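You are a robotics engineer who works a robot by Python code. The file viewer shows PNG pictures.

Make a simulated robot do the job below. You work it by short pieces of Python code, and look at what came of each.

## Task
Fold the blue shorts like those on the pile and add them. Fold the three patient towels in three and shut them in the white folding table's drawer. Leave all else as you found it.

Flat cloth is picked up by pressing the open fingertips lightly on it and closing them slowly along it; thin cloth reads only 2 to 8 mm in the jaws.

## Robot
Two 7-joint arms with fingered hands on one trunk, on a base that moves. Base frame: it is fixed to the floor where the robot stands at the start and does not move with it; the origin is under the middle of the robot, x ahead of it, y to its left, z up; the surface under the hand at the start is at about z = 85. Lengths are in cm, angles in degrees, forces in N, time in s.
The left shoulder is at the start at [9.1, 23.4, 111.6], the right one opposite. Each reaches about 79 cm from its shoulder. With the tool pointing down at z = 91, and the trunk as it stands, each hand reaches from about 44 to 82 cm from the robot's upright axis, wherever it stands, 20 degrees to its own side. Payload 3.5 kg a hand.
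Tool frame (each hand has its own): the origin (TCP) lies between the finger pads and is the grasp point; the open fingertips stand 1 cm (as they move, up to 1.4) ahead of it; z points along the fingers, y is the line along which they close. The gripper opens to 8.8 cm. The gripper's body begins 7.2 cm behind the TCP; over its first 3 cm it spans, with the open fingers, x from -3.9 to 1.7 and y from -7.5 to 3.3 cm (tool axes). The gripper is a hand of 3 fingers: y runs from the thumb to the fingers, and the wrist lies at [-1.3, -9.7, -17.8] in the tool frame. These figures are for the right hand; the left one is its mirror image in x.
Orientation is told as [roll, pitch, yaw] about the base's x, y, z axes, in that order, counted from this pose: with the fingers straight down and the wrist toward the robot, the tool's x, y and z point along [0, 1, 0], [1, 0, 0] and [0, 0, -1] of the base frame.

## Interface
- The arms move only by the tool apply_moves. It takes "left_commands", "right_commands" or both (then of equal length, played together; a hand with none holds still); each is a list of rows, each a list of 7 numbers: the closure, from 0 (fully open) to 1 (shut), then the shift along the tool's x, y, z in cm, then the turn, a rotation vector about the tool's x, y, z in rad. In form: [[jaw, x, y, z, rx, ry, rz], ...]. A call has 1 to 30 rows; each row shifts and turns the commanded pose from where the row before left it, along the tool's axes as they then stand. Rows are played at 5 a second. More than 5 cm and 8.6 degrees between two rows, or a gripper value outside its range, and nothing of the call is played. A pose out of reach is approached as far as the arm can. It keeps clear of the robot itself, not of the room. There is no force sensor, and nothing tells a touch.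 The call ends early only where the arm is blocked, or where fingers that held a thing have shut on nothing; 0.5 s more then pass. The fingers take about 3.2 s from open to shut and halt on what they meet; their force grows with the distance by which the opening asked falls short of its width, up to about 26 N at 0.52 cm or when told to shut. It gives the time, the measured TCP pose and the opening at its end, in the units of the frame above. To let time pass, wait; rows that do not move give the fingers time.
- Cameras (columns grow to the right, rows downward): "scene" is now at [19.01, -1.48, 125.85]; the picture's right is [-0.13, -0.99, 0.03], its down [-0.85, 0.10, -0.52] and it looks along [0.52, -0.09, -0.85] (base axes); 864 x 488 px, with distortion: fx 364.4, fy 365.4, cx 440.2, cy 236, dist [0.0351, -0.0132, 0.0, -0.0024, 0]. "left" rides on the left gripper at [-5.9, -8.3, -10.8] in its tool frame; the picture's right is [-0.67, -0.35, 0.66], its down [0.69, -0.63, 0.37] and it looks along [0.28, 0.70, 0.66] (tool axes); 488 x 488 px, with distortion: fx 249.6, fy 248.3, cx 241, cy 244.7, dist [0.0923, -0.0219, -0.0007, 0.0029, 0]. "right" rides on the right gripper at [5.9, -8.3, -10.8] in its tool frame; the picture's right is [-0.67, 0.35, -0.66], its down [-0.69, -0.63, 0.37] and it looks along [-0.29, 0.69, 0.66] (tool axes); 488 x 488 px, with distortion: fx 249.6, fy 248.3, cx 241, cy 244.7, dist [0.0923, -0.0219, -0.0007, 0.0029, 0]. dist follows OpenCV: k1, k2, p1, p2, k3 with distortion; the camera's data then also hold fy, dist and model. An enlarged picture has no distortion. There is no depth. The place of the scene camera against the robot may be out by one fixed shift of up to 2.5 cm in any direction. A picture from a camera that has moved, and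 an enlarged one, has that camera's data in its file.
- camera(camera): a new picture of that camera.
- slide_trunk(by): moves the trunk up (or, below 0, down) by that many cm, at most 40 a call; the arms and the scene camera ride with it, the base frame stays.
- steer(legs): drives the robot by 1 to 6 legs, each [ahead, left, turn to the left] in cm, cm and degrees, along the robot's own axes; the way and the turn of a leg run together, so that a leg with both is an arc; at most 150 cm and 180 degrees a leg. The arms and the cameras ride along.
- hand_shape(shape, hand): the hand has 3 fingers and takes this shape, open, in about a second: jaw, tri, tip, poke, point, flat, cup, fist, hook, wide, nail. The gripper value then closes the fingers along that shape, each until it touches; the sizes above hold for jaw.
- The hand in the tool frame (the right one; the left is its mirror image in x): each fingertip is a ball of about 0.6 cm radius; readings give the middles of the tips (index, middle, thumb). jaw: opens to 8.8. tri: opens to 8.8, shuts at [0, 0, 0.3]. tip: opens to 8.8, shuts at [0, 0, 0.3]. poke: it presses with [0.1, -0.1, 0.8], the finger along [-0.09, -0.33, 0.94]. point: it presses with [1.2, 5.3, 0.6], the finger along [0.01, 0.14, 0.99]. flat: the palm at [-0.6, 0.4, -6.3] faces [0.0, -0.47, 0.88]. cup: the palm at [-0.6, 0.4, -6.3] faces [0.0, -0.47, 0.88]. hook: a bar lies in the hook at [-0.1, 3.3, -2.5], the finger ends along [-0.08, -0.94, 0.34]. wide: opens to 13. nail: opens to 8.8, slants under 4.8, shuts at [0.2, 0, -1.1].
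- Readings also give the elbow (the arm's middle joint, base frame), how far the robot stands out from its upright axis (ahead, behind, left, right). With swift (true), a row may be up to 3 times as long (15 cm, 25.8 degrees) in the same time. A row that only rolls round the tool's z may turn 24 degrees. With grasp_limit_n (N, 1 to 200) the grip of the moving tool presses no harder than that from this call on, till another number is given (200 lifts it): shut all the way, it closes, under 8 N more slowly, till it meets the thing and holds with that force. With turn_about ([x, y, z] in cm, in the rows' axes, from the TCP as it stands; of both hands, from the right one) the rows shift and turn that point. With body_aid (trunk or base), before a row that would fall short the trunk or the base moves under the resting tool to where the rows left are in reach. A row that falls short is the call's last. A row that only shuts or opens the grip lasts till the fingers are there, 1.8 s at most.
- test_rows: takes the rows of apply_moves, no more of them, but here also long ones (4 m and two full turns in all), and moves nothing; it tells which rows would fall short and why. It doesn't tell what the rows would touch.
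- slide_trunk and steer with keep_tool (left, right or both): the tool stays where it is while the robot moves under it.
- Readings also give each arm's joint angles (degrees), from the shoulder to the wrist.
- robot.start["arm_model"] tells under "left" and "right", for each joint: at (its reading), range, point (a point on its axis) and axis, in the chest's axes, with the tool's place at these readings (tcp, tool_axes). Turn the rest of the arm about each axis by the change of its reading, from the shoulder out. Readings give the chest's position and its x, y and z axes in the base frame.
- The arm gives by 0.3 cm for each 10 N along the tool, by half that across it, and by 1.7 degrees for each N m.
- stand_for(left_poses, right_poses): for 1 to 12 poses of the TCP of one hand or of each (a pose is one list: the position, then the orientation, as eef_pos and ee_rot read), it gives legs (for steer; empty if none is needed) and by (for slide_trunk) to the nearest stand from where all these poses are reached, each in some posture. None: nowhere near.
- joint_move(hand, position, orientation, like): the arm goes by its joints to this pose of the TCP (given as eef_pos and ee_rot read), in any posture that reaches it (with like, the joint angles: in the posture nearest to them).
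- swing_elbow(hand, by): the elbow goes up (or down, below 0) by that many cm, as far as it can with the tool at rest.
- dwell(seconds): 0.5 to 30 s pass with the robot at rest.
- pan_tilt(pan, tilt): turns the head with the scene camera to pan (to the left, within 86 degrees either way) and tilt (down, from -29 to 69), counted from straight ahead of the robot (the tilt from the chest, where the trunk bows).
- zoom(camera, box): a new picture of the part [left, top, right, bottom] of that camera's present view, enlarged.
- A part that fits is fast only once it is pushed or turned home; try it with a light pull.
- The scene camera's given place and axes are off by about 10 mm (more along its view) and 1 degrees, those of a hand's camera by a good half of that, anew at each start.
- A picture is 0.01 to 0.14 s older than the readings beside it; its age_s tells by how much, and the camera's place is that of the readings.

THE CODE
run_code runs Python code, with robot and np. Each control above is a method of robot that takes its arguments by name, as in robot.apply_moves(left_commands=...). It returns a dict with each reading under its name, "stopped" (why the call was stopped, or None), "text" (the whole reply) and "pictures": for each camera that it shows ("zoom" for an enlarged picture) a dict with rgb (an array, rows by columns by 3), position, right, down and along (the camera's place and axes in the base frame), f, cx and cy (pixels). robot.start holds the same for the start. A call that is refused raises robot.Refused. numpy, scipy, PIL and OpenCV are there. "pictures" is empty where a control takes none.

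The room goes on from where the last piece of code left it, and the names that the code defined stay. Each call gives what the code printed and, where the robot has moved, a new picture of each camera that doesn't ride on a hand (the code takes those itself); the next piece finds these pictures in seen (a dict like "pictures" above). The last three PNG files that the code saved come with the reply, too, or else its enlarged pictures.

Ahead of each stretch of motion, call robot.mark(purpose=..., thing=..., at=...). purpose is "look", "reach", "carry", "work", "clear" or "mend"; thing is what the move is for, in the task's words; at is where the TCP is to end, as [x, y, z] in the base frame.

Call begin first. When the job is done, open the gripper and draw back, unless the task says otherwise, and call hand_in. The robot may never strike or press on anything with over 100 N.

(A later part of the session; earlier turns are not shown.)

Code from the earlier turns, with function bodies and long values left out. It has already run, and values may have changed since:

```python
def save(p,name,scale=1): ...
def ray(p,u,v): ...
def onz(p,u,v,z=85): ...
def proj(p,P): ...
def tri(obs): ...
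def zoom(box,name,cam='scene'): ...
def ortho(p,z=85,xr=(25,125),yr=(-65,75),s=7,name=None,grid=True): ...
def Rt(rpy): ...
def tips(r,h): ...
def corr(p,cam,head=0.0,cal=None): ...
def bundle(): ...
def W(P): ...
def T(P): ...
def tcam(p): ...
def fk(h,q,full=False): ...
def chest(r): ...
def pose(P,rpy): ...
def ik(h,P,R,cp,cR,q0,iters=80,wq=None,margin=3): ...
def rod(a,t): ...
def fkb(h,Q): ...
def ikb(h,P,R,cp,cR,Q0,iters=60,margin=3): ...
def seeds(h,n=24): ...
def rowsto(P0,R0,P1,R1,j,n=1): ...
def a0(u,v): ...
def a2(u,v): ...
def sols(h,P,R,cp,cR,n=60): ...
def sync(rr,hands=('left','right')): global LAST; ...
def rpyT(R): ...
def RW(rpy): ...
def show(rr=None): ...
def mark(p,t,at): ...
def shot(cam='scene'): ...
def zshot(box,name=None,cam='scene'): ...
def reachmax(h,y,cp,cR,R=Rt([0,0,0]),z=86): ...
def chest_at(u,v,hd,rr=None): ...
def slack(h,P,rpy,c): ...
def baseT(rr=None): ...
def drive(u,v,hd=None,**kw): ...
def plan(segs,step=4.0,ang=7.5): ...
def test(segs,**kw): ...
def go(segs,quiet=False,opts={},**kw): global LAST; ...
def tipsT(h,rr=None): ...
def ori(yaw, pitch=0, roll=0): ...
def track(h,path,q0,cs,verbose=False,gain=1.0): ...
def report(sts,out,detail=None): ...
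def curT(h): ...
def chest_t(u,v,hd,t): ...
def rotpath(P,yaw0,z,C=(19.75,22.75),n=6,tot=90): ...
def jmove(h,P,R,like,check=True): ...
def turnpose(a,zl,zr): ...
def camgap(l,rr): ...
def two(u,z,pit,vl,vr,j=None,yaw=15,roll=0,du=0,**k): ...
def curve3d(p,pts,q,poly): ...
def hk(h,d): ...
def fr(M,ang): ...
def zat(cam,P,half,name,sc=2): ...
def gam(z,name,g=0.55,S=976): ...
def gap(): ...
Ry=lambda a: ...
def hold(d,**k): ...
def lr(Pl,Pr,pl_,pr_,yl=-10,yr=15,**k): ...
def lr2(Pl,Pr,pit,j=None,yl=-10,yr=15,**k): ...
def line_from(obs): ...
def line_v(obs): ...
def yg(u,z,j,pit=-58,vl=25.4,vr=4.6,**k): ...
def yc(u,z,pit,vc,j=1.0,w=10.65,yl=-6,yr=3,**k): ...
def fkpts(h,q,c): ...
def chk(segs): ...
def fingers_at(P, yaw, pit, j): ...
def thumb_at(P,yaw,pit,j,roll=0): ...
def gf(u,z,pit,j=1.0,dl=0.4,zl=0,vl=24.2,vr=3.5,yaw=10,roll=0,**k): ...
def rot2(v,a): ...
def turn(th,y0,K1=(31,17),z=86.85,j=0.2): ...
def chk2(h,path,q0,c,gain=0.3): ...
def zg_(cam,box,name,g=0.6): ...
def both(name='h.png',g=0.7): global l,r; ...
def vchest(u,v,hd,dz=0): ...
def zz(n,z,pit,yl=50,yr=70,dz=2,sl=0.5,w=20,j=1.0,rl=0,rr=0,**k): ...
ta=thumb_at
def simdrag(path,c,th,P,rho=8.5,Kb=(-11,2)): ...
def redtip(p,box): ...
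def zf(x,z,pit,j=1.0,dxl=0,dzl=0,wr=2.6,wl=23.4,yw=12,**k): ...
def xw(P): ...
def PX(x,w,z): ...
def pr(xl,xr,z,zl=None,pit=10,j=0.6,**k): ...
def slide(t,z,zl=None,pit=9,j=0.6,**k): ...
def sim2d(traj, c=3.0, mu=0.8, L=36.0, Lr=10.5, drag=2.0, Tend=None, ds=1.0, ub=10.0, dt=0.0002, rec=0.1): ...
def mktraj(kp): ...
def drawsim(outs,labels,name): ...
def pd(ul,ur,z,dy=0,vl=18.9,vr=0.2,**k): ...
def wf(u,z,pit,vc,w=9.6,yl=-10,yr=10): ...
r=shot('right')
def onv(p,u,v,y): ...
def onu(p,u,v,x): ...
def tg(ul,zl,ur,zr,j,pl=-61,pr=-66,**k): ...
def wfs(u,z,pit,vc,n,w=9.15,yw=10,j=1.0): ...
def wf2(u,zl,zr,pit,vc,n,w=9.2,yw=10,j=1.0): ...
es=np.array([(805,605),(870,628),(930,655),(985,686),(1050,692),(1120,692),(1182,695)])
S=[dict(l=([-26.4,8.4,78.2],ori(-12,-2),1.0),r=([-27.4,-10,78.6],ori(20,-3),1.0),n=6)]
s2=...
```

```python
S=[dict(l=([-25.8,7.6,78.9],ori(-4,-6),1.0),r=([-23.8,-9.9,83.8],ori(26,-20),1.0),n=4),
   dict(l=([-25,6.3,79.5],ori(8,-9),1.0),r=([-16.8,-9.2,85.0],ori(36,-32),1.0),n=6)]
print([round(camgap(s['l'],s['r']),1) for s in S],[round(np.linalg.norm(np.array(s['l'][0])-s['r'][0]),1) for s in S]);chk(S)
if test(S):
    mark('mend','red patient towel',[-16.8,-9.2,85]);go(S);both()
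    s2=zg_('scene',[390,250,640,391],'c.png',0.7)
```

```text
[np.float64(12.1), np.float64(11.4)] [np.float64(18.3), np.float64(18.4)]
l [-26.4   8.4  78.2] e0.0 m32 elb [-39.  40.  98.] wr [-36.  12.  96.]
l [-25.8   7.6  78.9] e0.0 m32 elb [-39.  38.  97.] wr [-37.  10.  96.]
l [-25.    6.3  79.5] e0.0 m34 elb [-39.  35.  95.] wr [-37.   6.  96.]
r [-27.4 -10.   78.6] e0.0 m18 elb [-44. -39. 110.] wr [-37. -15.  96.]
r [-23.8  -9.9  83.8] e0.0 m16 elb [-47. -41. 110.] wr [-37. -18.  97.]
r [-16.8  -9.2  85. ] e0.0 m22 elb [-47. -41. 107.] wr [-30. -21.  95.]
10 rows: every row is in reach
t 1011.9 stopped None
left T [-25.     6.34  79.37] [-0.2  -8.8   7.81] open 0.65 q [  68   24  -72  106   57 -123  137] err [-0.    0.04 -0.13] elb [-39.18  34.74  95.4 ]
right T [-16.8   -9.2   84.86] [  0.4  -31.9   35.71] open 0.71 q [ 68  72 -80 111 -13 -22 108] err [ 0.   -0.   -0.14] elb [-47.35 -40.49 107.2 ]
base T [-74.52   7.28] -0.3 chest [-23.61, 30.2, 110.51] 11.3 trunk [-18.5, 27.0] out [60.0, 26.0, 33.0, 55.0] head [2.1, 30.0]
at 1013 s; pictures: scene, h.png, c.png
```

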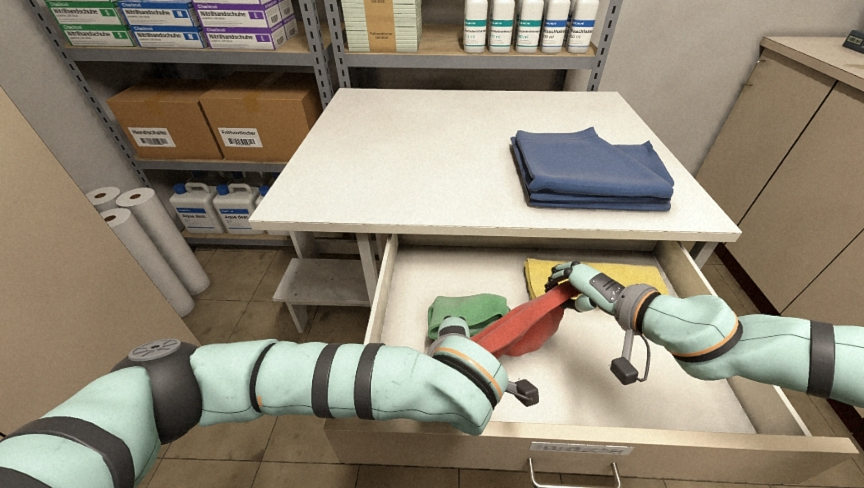

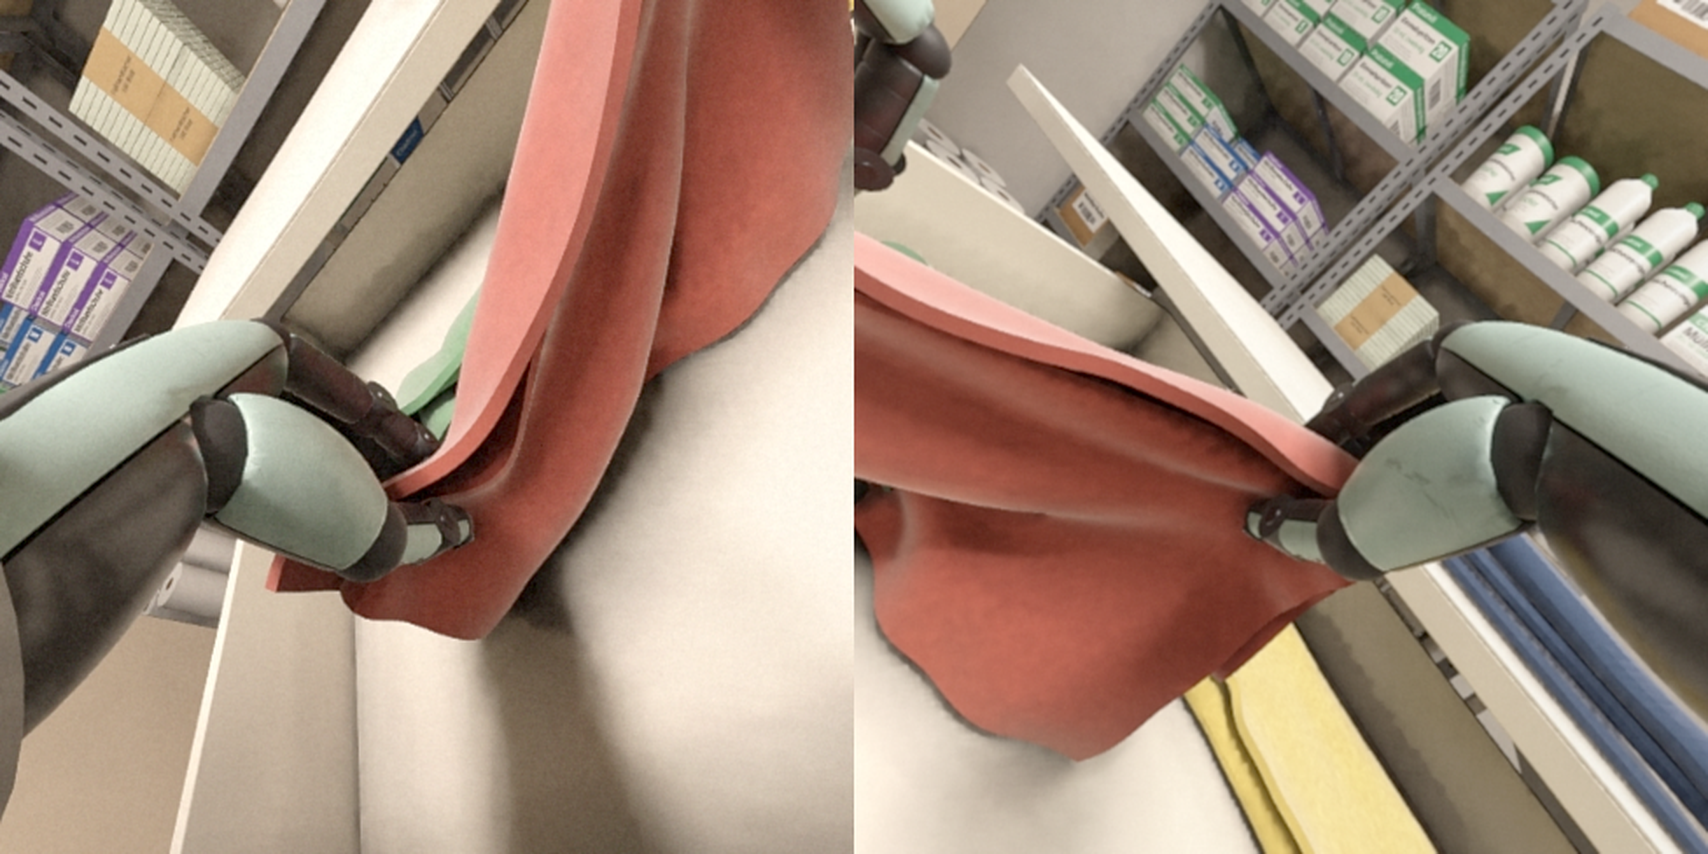

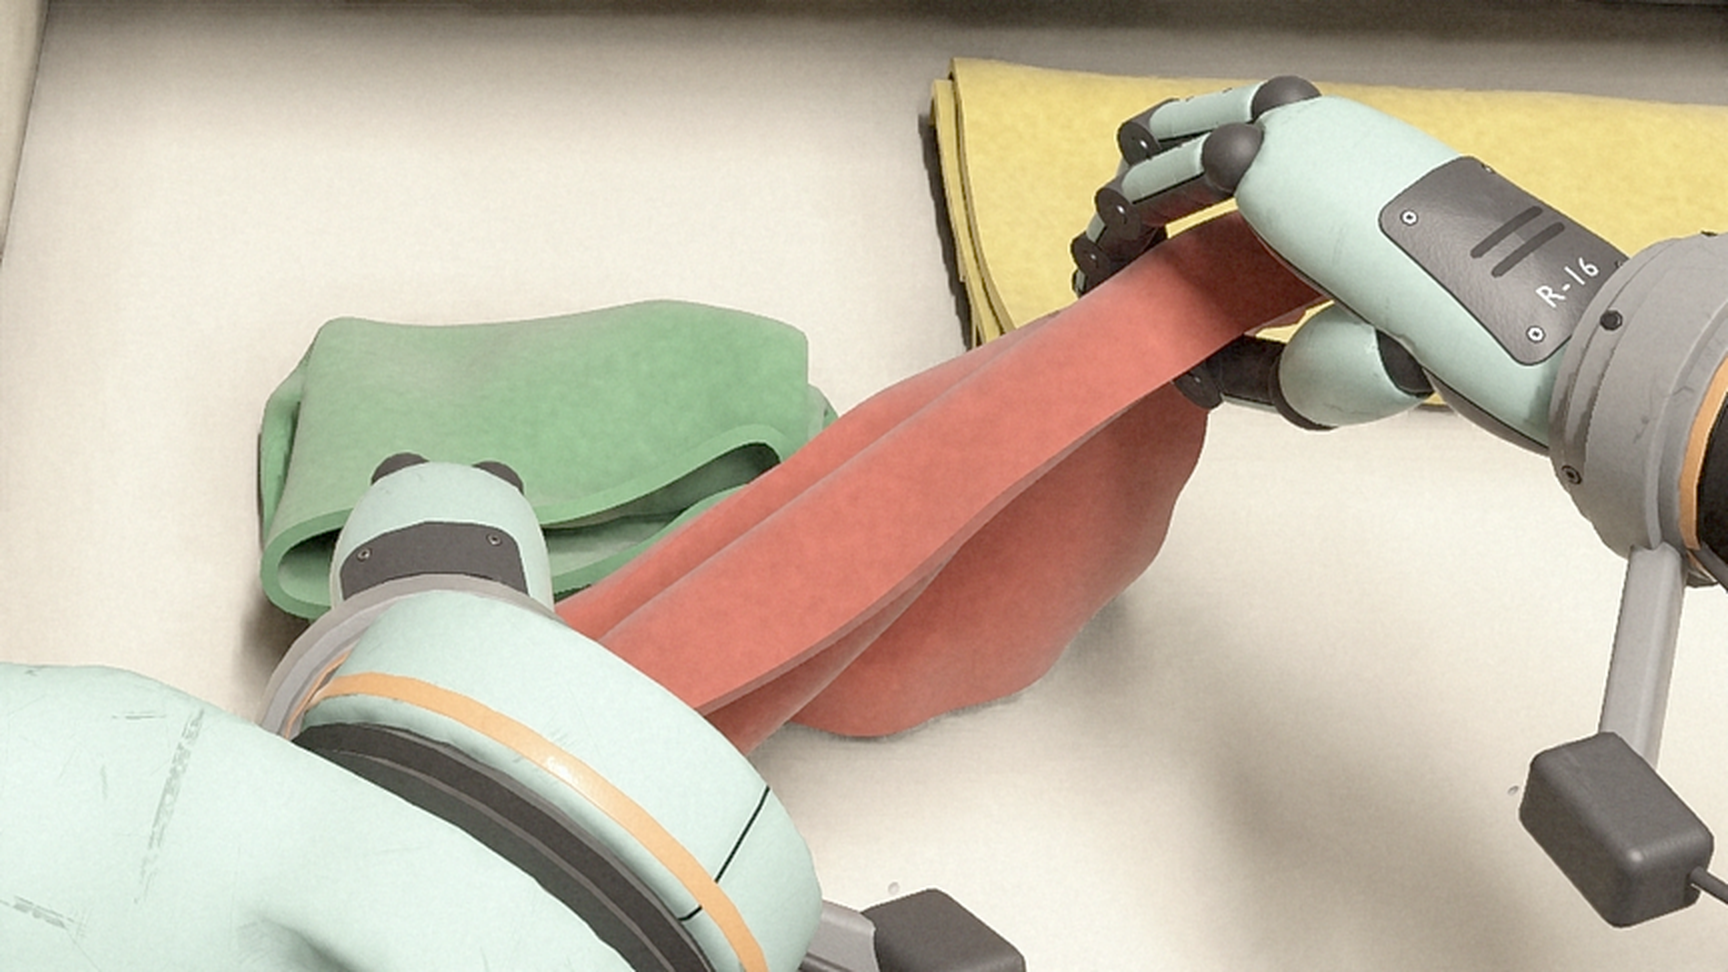

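```python
S=[dict(l=([-25,6.5,79.3],ori(7,-9),1.0),r=([-17.6,-9.6,83.6],ori(34,-31),1.0),n=2),
   dict(l=([-25.7,7.6,79],ori(-1,-6),1.0),r=([-22.6,-10.1,82.2],ori(24,-22),1.0),n=4),
   dict(l=([-26.6,7.9,77.8],ori(-7,0),1.0),r=([-25.7,-10.4,79.4],ori(16,-8),1.0),n=4)]
print([round(camgap(s['l'],s['r']),1) for s in S],[round(np.linalg.norm(np.array(s['l'][0])-s['r'][0]),1) for s in S])
if test(S):
    mark('carry','red and green patient towels',[-27.5,-10.4,74.7]);go(S);both()
    s2=zg_('scene',[390,270,640,411],'c.png',0.7)
```

```text
[np.float64(11.4), np.float64(11.2), np.float64(10.3)] [np.float64(18.2), np.float64(18.3), np.float64(18.4)]
10 rows: every row is in reach
t 1015.3 stopped None
left T [-26.57   7.96  77.66] [-0.   -0.2  -7.19] open 0.65 q [  68   33  -73  110   57 -103  116] err [ 0.03  0.06 -0.14] elb [-39.23  39.    97.3 ]
right T [-25.82 -10.37  79.32] [ 0.2  -7.8  15.81] open 0.68 q [ 77  70 -93 126  34 -62 107] err [-0.12  0.03 -0.08] elb [-45.35 -39.16 109.1 ]
base T [-74.52   7.28] -0.3 chest [-23.6, 30.23, 110.53] 11.2 trunk [-18.5, 27.0] out [52.0, 26.0, 37.0, 54.0] head [2.1, 30.0]
at 1015 s; pictures: scene, h.png, c.png
```

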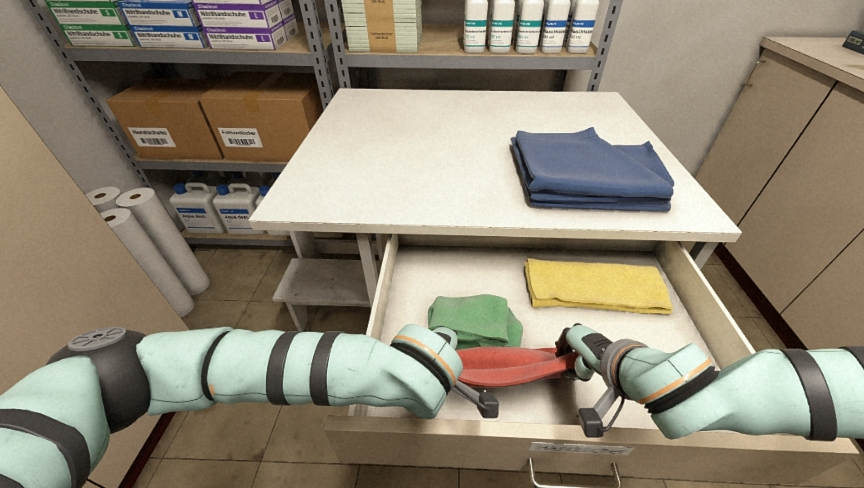

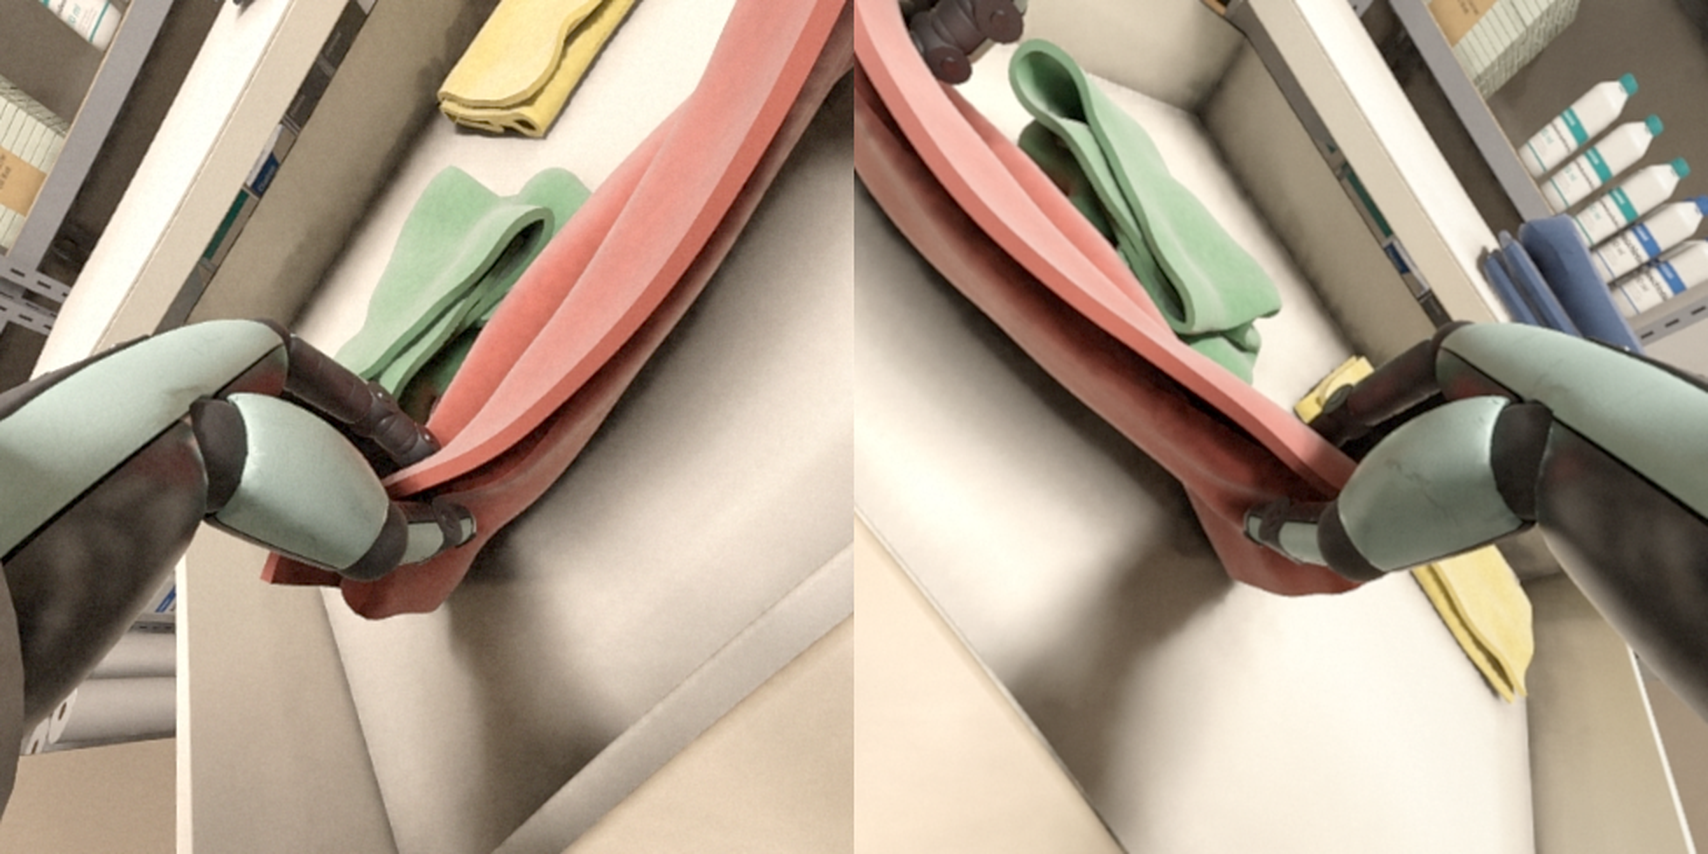

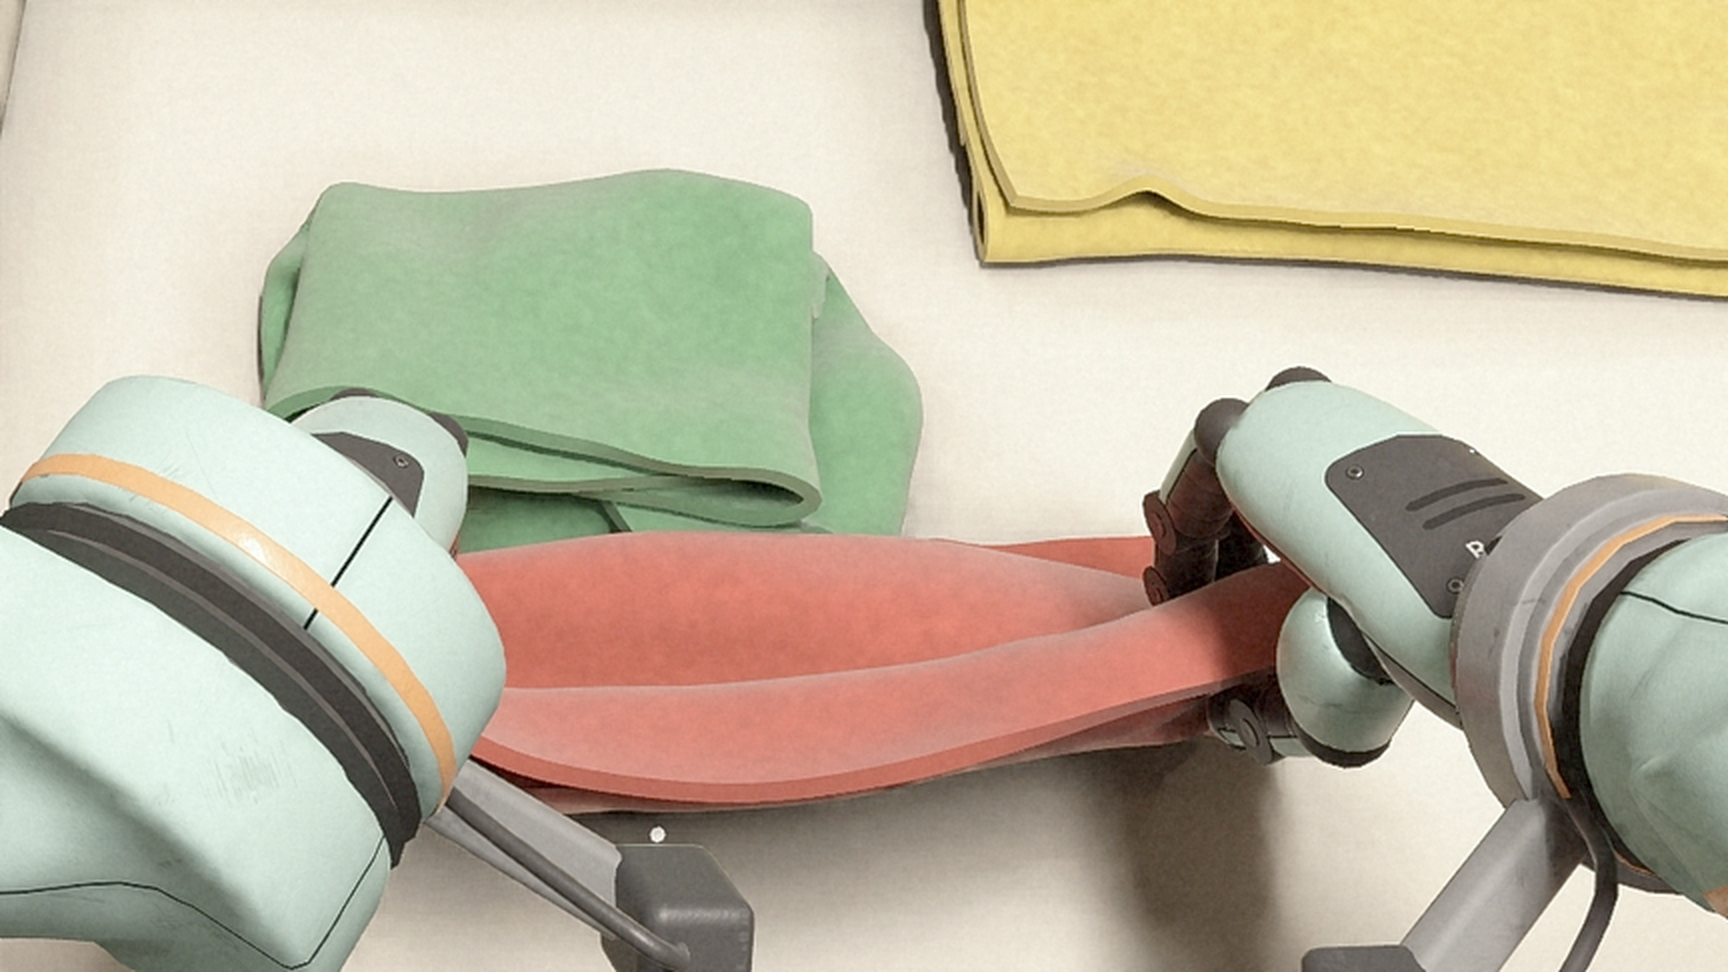

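```python
def rl(u,z,pit,j,n): return dict(l=([u,8.0,z],ori(-9,pit),j),r=([u,-10.5,z],ori(13,pit),j),n=n)
S=[dict(l=([-27.2,8,76.4],ori(-9,3),1.0),r=([-27.2,-10.5,76.9],ori(13,0),1.0),n=3),rl(-27.5,75.2,5,1.0,3)]
Rl=[rl(-27.5,75.2,5,.62,6),rl(-28.1,77.5,5,.5,3),rl(-29.3,80,5,.42,3),rl(-29.5,85,4,.42,3)]
print([round(camgap(s['l'],s['r']),1) for s in S+Rl]);chk(S+Rl)
if test(S+Rl):
    rr=go(S)
    if not rr['stopped']:
        mark('clear','red patient towel',[-29.5,8,85]);go(Rl);both()
        s2=zg_('scene',[390,270,660,422],'c.png',0.7)
```

```text
[np.float64(9.7), np.float64(9.4), np.float64(9.4), np.float64(9.4), np.float64(9.4), np.float64(9.5)]
l [-26.6   7.9  77.8] e0.0 m34 elb [-39.  39.  97.] wr [-36.  10.  96.]
l [-27.2   8.   76.4] e0.0 m34 elb [-39.  39.  97.] wr [-36.  11.  95.]
l [-27.5   8.   75.2] e0.0 m36 elb [-39.  39.  97.] wr [-35.  11.  94.]
l [-27.5   8.   75.2] e0.0 m37 elb [-39.  39.  97.] wr [-35.  11.  94.]
l [-28.1   8.   77.5] e0.0 m34 elb [-39.  39.  97.] wr [-36.  11.  96.]
l [-29.3   8.   80. ] e0.0 m29 elb [-39.  39.  99.] wr [-37.  11.  99.]
l [-29.5   8.   85. ] e0.0 m24 elb [-37.  39. 102.] wr [-38.  11. 103.]
r [-25.7 -10.4  79.4] e0.0 m18 elb [-45. -39. 109.] wr [-37. -15.  96.]
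r [-27.2 -10.5  76.9] e0.0 m19 elb [-44. -38. 108.] wr [-36. -14.  95.]
r [-27.5 -10.5  75.2] e0.0 m22 elb [-43. -37. 108.] wr [-35. -14.  94.]
r [-27.5 -10.5  75.2] e0.0 m24 elb [-43. -37. 108.] wr [-35. -14.  94.]
r [-28.1 -10.5  77.5] e0.0 m20 elb [-44. -38. 109.] wr [-36. -14.  96.]
r [-29.3 -10.5  80. ] e0.0 m15 elb [-44. -38. 111.] wr [-37. -14.  99.]
r [-29.5 -10.5  85. ] e0.0 m11 elb [-45. -39. 114.] wr [-37. -14. 103.]
21 rows: every row is in reach
t 1017.1 stopped None
left T [-27.49   8.08  75.1 ] [ 0.1   4.9  -8.89] open 0.65 q [ 67  32 -74 107  59 -98 112] err [ 0.01  0.08 -0.1 ] elb [-39.41  38.95  96.8 ]
right T [-27.55 -10.46  75.18] [ 0.2   5.2  12.81] open 0.68 q [ 80  64 -98 120  49 -62 103] err [-0.05  0.04 -0.02] elb [-43.08 -37.   108.7 ]
base T [-74.52   7.28] -0.3 chest [-23.59, 30.24, 110.54] 11.2 trunk [-18.5, 27.0] out [51.0, 26.0, 37.0, 51.0] head [2.1, 30.0]
t 1022.1 stopped None
left T [-29.5    8.11  84.93] [ 0.1   4.1  -8.89] open 5.02 q [  76   36  -69  120   78 -114  123] err [-0.    0.11 -0.07] elb [-37.35  39.37 101.9 ]
right T [-29.51 -10.5   85.05] [ 0.2   4.2  12.81] open 5.12 q [ 92  74 -96 134  64 -69 102] err [-0.01  0.    0.05] elb [-45.35 -38.84 115.1 ]
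base T [-74.52   7.28] -0.3 chest [-23.59, 30.23, 110.45] 11.3 trunk [-18.5, 27.0] out [51.0, 26.0, 38.0, 53.0] head [2.1, 30.0]
at 1022 s; pictures: scene, h.png, c.png
```

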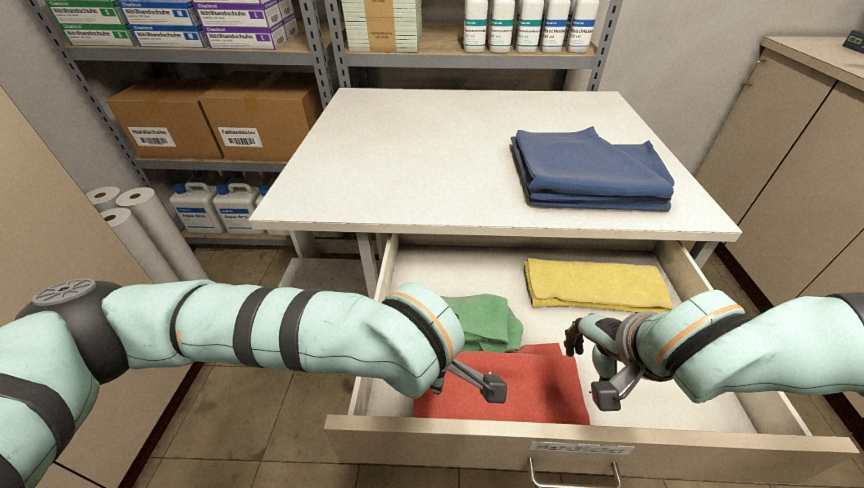

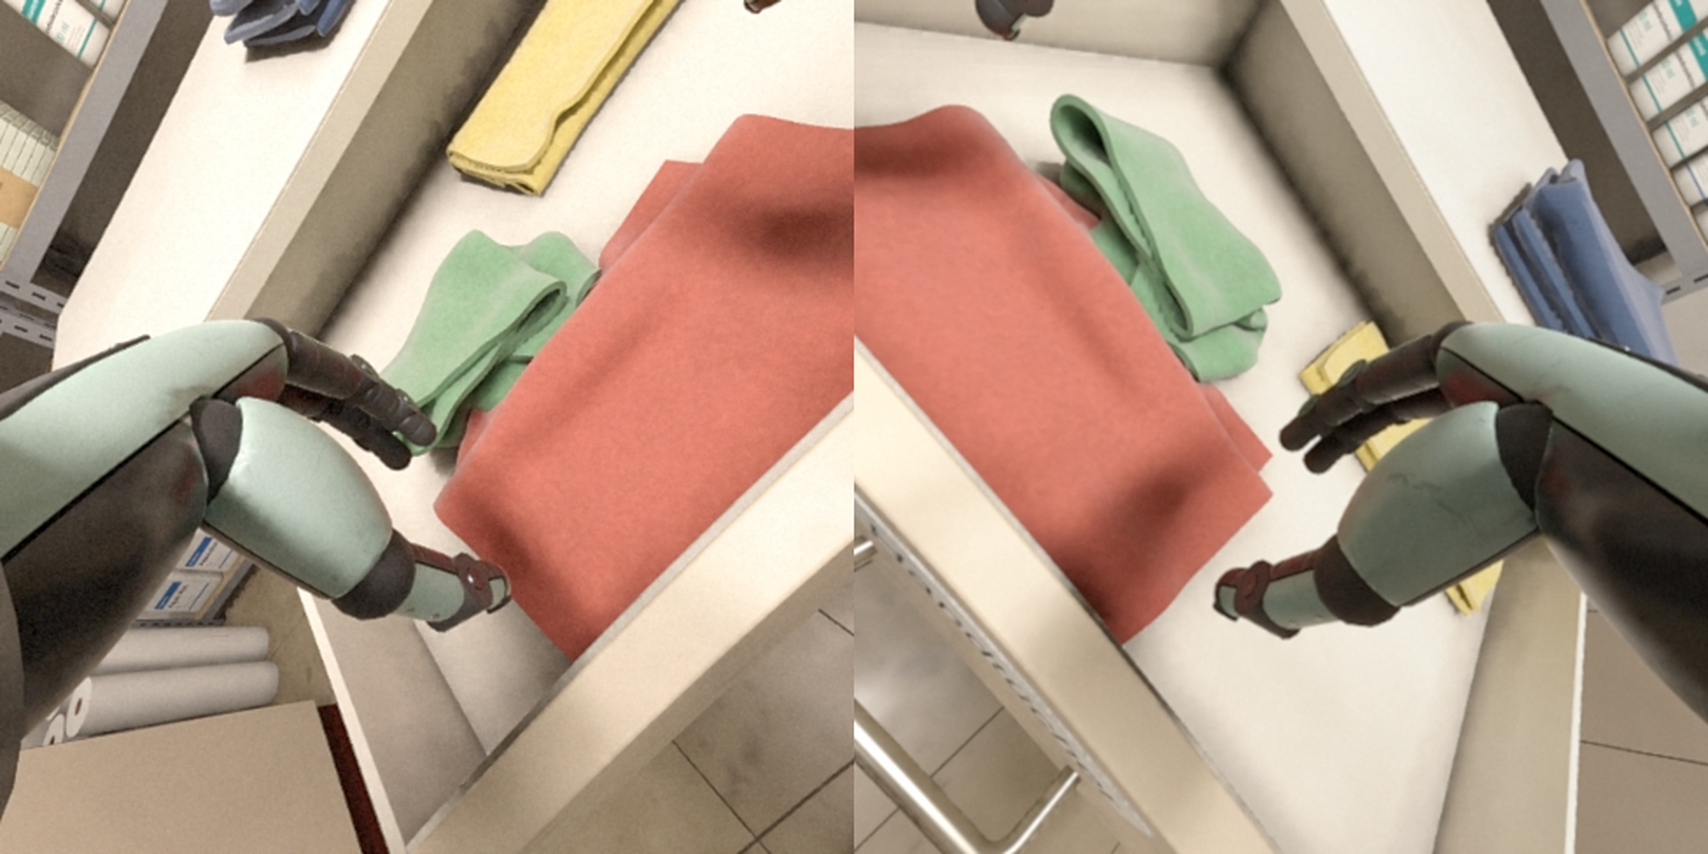

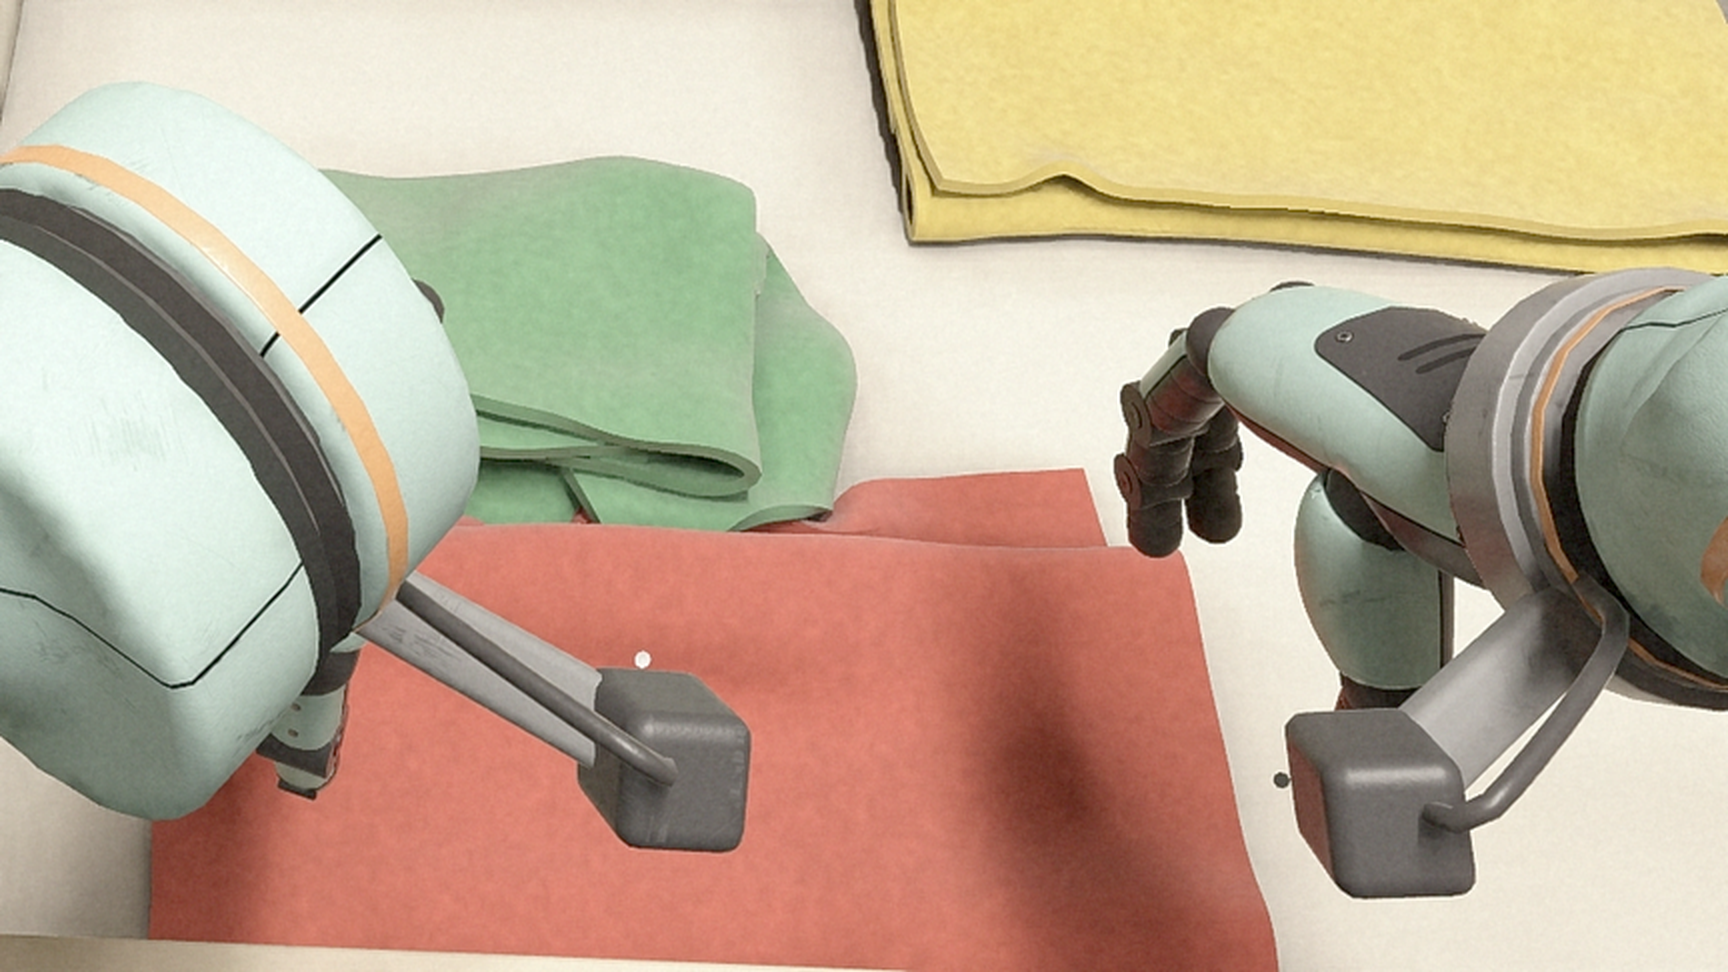

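```python
a=zg_('left',[200,110,370,280],'a.png',0.7);b=zg_('right',[95,45,275,225],'b.png',0.7)
```

```text
at 1022 s; pictures: a.png, b.png
```

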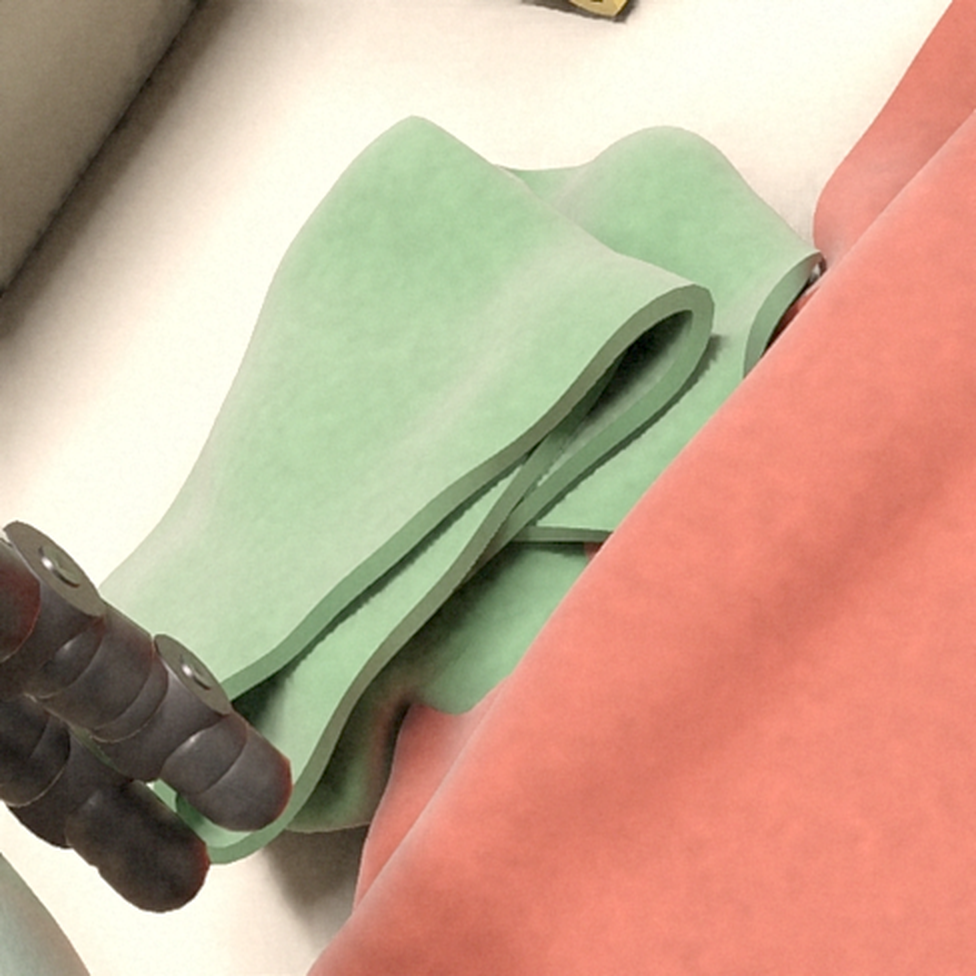

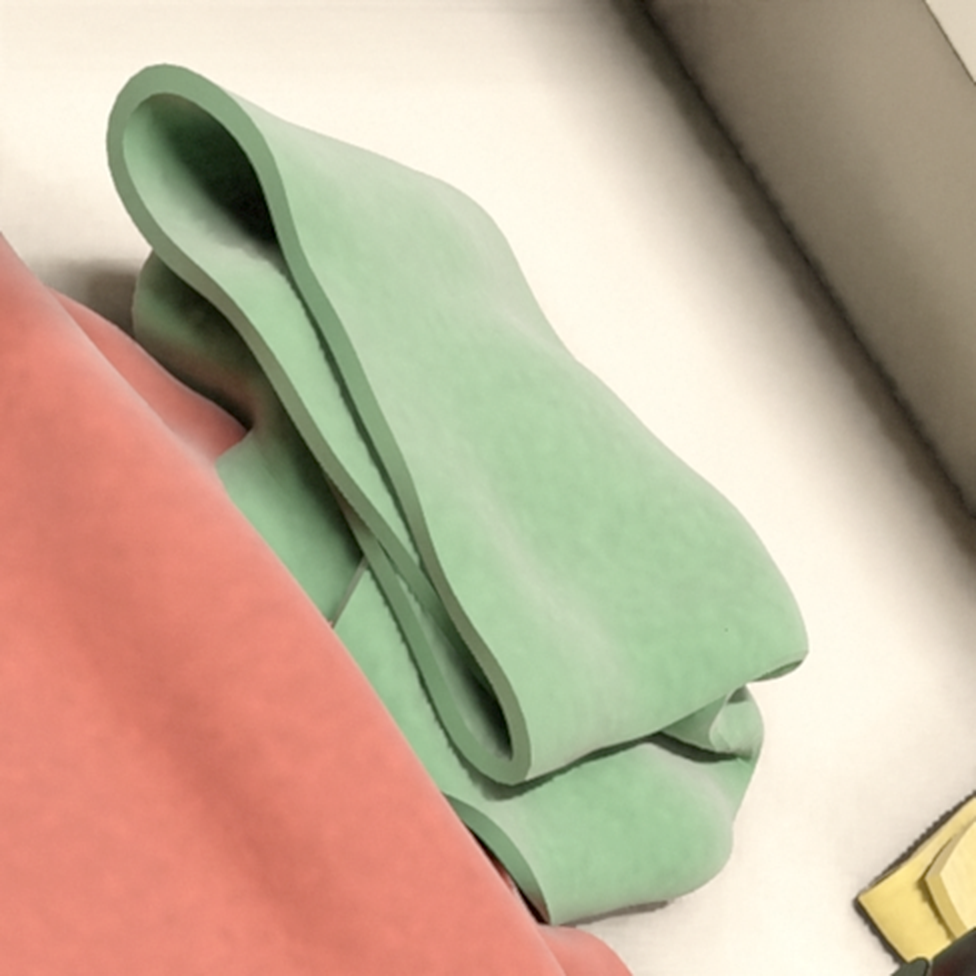

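```python
h2=lambda p,x,y:(p,x/2,y/2)
for nm,q in [('right loop',[h2(a,712,305),h2(b,517,783),h2(s2,760,475)]),('peak',[h2(a,410,703),h2(b,250,430)]),('flap edge',[h2(a,520,535),h2(b,362,563),h2(s2,563,472)]),('far right',[h2(a,415,117),h2(b,806,650),h2(s2,755,195)]),('near right',[h2(a,820,255),h2(b,550,922),h2(s2,832,513)])]:
    t=tri(q);print(nm,t[0].round(1),np.round(t[1],2))
def match(pa,ca,pb,cb):
    cb=np.array(cb,float);ts=np.linspace(0,len(cb)-1,200);C=np.stack([np.interp(ts,range(len(cb)),cb[:,i]) for i in (0,1)],1)
    for q in ca:
        t=min((tri([h2(pa,*q),h2(pb,*c)]) for c in C),key=lambda t:t[1][0]);print(q,t[0].round(1),round(t[1][0],2))
print('lower edge');match(b,[(118,190),(165,262),(230,325),(285,405),(335,485)],a,[(200,858),(240,855),(295,812),(330,750),(370,680),(430,610),(490,545),(530,480)])
print('upper edge');match(b,[(285,215),(320,310),(385,440),(425,540),(480,640)],a,[(225,683),(280,645),(350,578),(430,505),(520,437),(580,370),(630,315),(690,287)])
print('far fold',[onz(s2,x/2,y/2,75.5).round(1) for x,y in [(330,172),(450,177),(620,157),(750,190)]])
print('fold2',[onz(s2,x/2,y/2,73.6).round(1) for x,y in [(480,526),(800,535),(1180,550)]])
```

```text
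right loop [-20.   -2.5  75.6] [0.12 0.05 0.13]
peak [-18.9   6.3  74. ] [0. 0.]
flap edge [-19.7   2.6  75.3] [0.16 0.07 0.22]
far right [-11.8  -3.   77. ] [0.1  0.1  0.16]
near right [-19.5  -4.8  73.2] [0.1  0.13 0.23]
lower edge
(118, 190) [-21.6   8.4  77.8] 0.0
(165, 262) [-19.5   8.8  75.4] 0.0
(230, 325) [-20.2   6.7  76.6] 0.0
(285, 405) [-22.8   3.4  79.4] 0.0
(335, 485) [16.3 23.7 36.9] 0.0
upper edge
(285, 215) [-19.9   6.8  79. ] 0.0
(320, 310) [-21.7   4.4  80.1] 0.0
(385, 440) [-20.7   2.9  78.7] 0.0
(425, 540) [-20.6   1.4  77.9] 0.0
(480, 640) [-21.9  -0.9  79. ] 0.0
far fold [array([-10.3,   9.3,  75.5]), array([-10.4,   5.7,  75.5]), array([-9.4,  0.7, 75.5]), array([-10.5,  -3. ,  75.5])]
fold2 [array([-20.6,   4.9,  73.6]), array([-20.5,  -3.6,  73.6]), array([-20.6, -13.6,  73.6])]
at 1022 s; pictures: none, as the robot has not moved
```

```python
print('flap edge');match(b,[(358,572),(348,595),(338,618)],a,[(500,526),(610,529),(640,530)])
print('lower edge (scene-left)');match(s2,[(485,459),(540,460)],a,[(295,812),(330,750),(370,680),(430,610),(490,545),(530,480),(600,390)])
print('lower edge (scene-right)');match(s2,[(485,459),(540,460)],b,[(165,262),(230,325),(285,405),(335,485),(385,550),(420,600)])
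print('lowest (scene-left)');match(s2,[(590,474),(640,489),(700,497)],a,[(450,595),(510,540),(580,480),(660,415),(700,360)])
print('upper (scene-left)');match(s2,[(485,396),(560,421),(620,437),(700,444)],a,[(225,683),(280,645),(350,578),(430,505),(520,437),(580,370),(630,315),(690,287)])
print('fold2 (scene-left)');match(s2,[(500,525),(650,528),(800,535)],a,[(310,972),(380,870),(500,690),(610,535),(745,380),(820,280),(975,110)])
```

```text
flap edge
(358, 572) [-20.4   2.2  75.8] 0.0
(348, 595) [-20.8   1.9  75.6] 0.0
(338, 618) [-21.1   1.6  75.5] 0.0
lower edge (scene-left)
(485, 459) [-21.3   4.9  77.8] 0.01
(540, 460) [-20.8   3.5  77.1] 0.01
lower edge (scene-right)
(485, 459) [-21.1   4.9  77.5] 0.0
(540, 460) [-20.7   3.5  77.1] 0.0
lowest (scene-left)
(590, 474) [-20.8   2.2  76.6] 0.01
(640, 489) [-21.2   0.9  76.7] 0.01
(700, 497) [-20.7  -0.7  75.6] 0.0
upper (scene-left)
(485, 396) [-19.6   4.9  78.1] 0.01
(560, 421) [-20.6   3.1  78.6] 0.0
(620, 437) [-20.6   1.5  77.9] 0.0
(700, 444) [-20.4  -0.6  77.4] 0.01
fold2 (scene-left)
(500, 525) [-21.9   4.5  75.8] 0.01
(650, 528) [-22.    0.7  76.2] 0.02
(800, 535) [-22.   -3.1  76. ] 0.01
at 1022 s; pictures: none, as the robot has not moved
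```

```python
VG=3.9
def tl(u,z,j,pit=-30,yaw=4,v=None,**k): return dict(l=ta([u,VG if v is None else v,z],yaw,pit,j),**k)
S=[dict(l=ta([-25.5,5,81.5],-2,-17,.45),r=([-27,-16,88],ori(10,-12),.6),n=4),
   dict(l=ta([-22.8,VG,77.2],4,-29,.45),r=([-25,-19,90],ori(6,-28),.8),n=4),
   tl(-21.5,75.7,.45,n=2),tl(-19.6,75.6,.45,n=3)]
print(test(S));chk(S)
for s in S: print('cam',(np.array(s['l'][0])+s['l'][1]@[-5.9,-8.3,-10.8]).round(1),'rear',(np.array(s['l'][0])+s['l'][1]@(np.array([-5.9,-8.3,-10.8])-3*np.array([.28,.7,.66]))).round(1),'body',(np.array(s['l'][0])+s['l'][1]@[0,-7.5,-10.2]).round(1))
```

```text
13 rows: every row is in reach
True
l [-29.5   8.   85. ] e0.0 m24 elb [-37.  39. 102.] wr [-38.  11. 103.]
l [-22.6   4.9  82.6] e0.0 m26 elb [-38.  35.  99.] wr [-37.   7.  97.]
l [-20.2   4.1  78.9] e0.0 m34 elb [-39.  32.  96.] wr [-37.   4.  90.]
l [-19.    4.1  77.4] e0.0 m34 elb [-39.  32.  95.] wr [-36.   4.  88.]
l [-17.1   4.1  77.3] e0.0 m35 elb [-39.  31.  96.] wr [-34.   4.  88.]
r [-29.5 -10.5  85. ] e0.0 m10 elb [-45. -39. 115.] wr [-37. -14. 103.]
r [-27 -16  88] e0.0 m6 elb [-51. -43. 115.] wr [-40. -20. 103.]
r [-25 -19  90] e0.0 m4 elb [-54. -44. 114.] wr [-42. -22. 101.]
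cam [-33.9  -0.6  90.5] rear [-36.5  -1.4  91.8] body [-32.8   5.3  90.1]
cam [-32.3  -2.7  84.3] rear [-35.   -3.7  85. ] body [-31.7   3.3  84.1]
cam [-31.1  -2.7  82.6] rear [-33.8  -3.7  83.3] body [-30.5   3.3  82.5]
cam [-29.2  -2.7  82.5] rear [-31.9  -3.7  83.2] body [-28.6   3.3  82.4]
at 1022 s; pictures: scene
```

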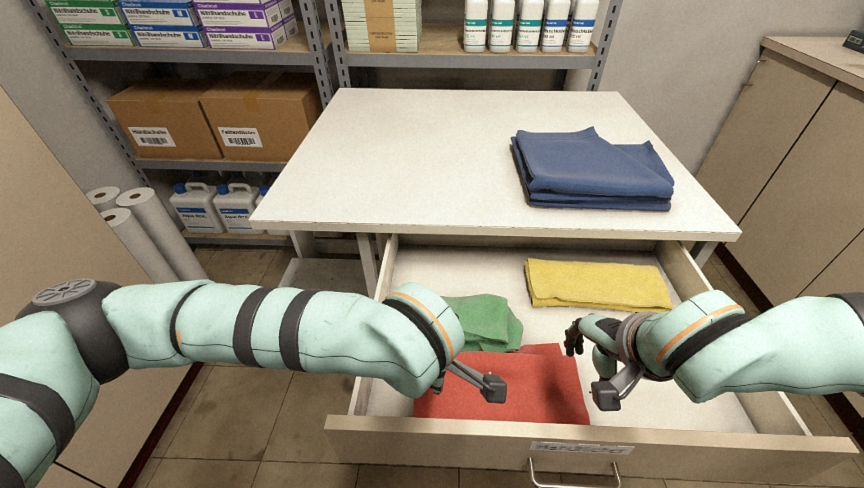

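```python
S[0]['r']=([-26.5,-14,85.5],ori(18,-8),.5);S[1]['r']=([-23,-16.5,86],ori(24,-20),.6)
if test(S):
    mark('mend','green patient towel',[-17.1,4.1,77.3]);go(S[:2]);both()
    print(tipsT('left'))
    a=zg_('left',[190,180,390,380],'a.png',0.7);b=zat('right',[-19,3,77],90,'b.png')
```

```text
13 rows: every row is in reach
t 1024.3 stopped None
left T [-20.22   4.14  78.74] [ -0.1  -29.2    3.91] open 4.9 q [  71   20  -83   96   32 -113  139] err [ 0.01  0.06 -0.12] elb [-38.67  32.38  96.  ]
right T [-23.   -16.51  86.02] [  0.3  -19.7   23.71] open 3.53 q [ 74  88 -87 127  17 -35  96] err [ 0.   -0.01  0.02] elb [-52.34 -43.68 113.3 ]
base T [-74.52   7.28] -0.3 chest [-23.68, 30.19, 110.58] 11.2 trunk [-18.5, 27.0] out [58.0, 26.0, 32.0, 58.0] head [2.1, 30.0]
[[-17.39   3.87  79.86]
 [-17.57   5.12  79.88]
 [-22.78   3.95  76.92]]
at 1024 s; pictures: scene, h.png, a.png, b.png
```

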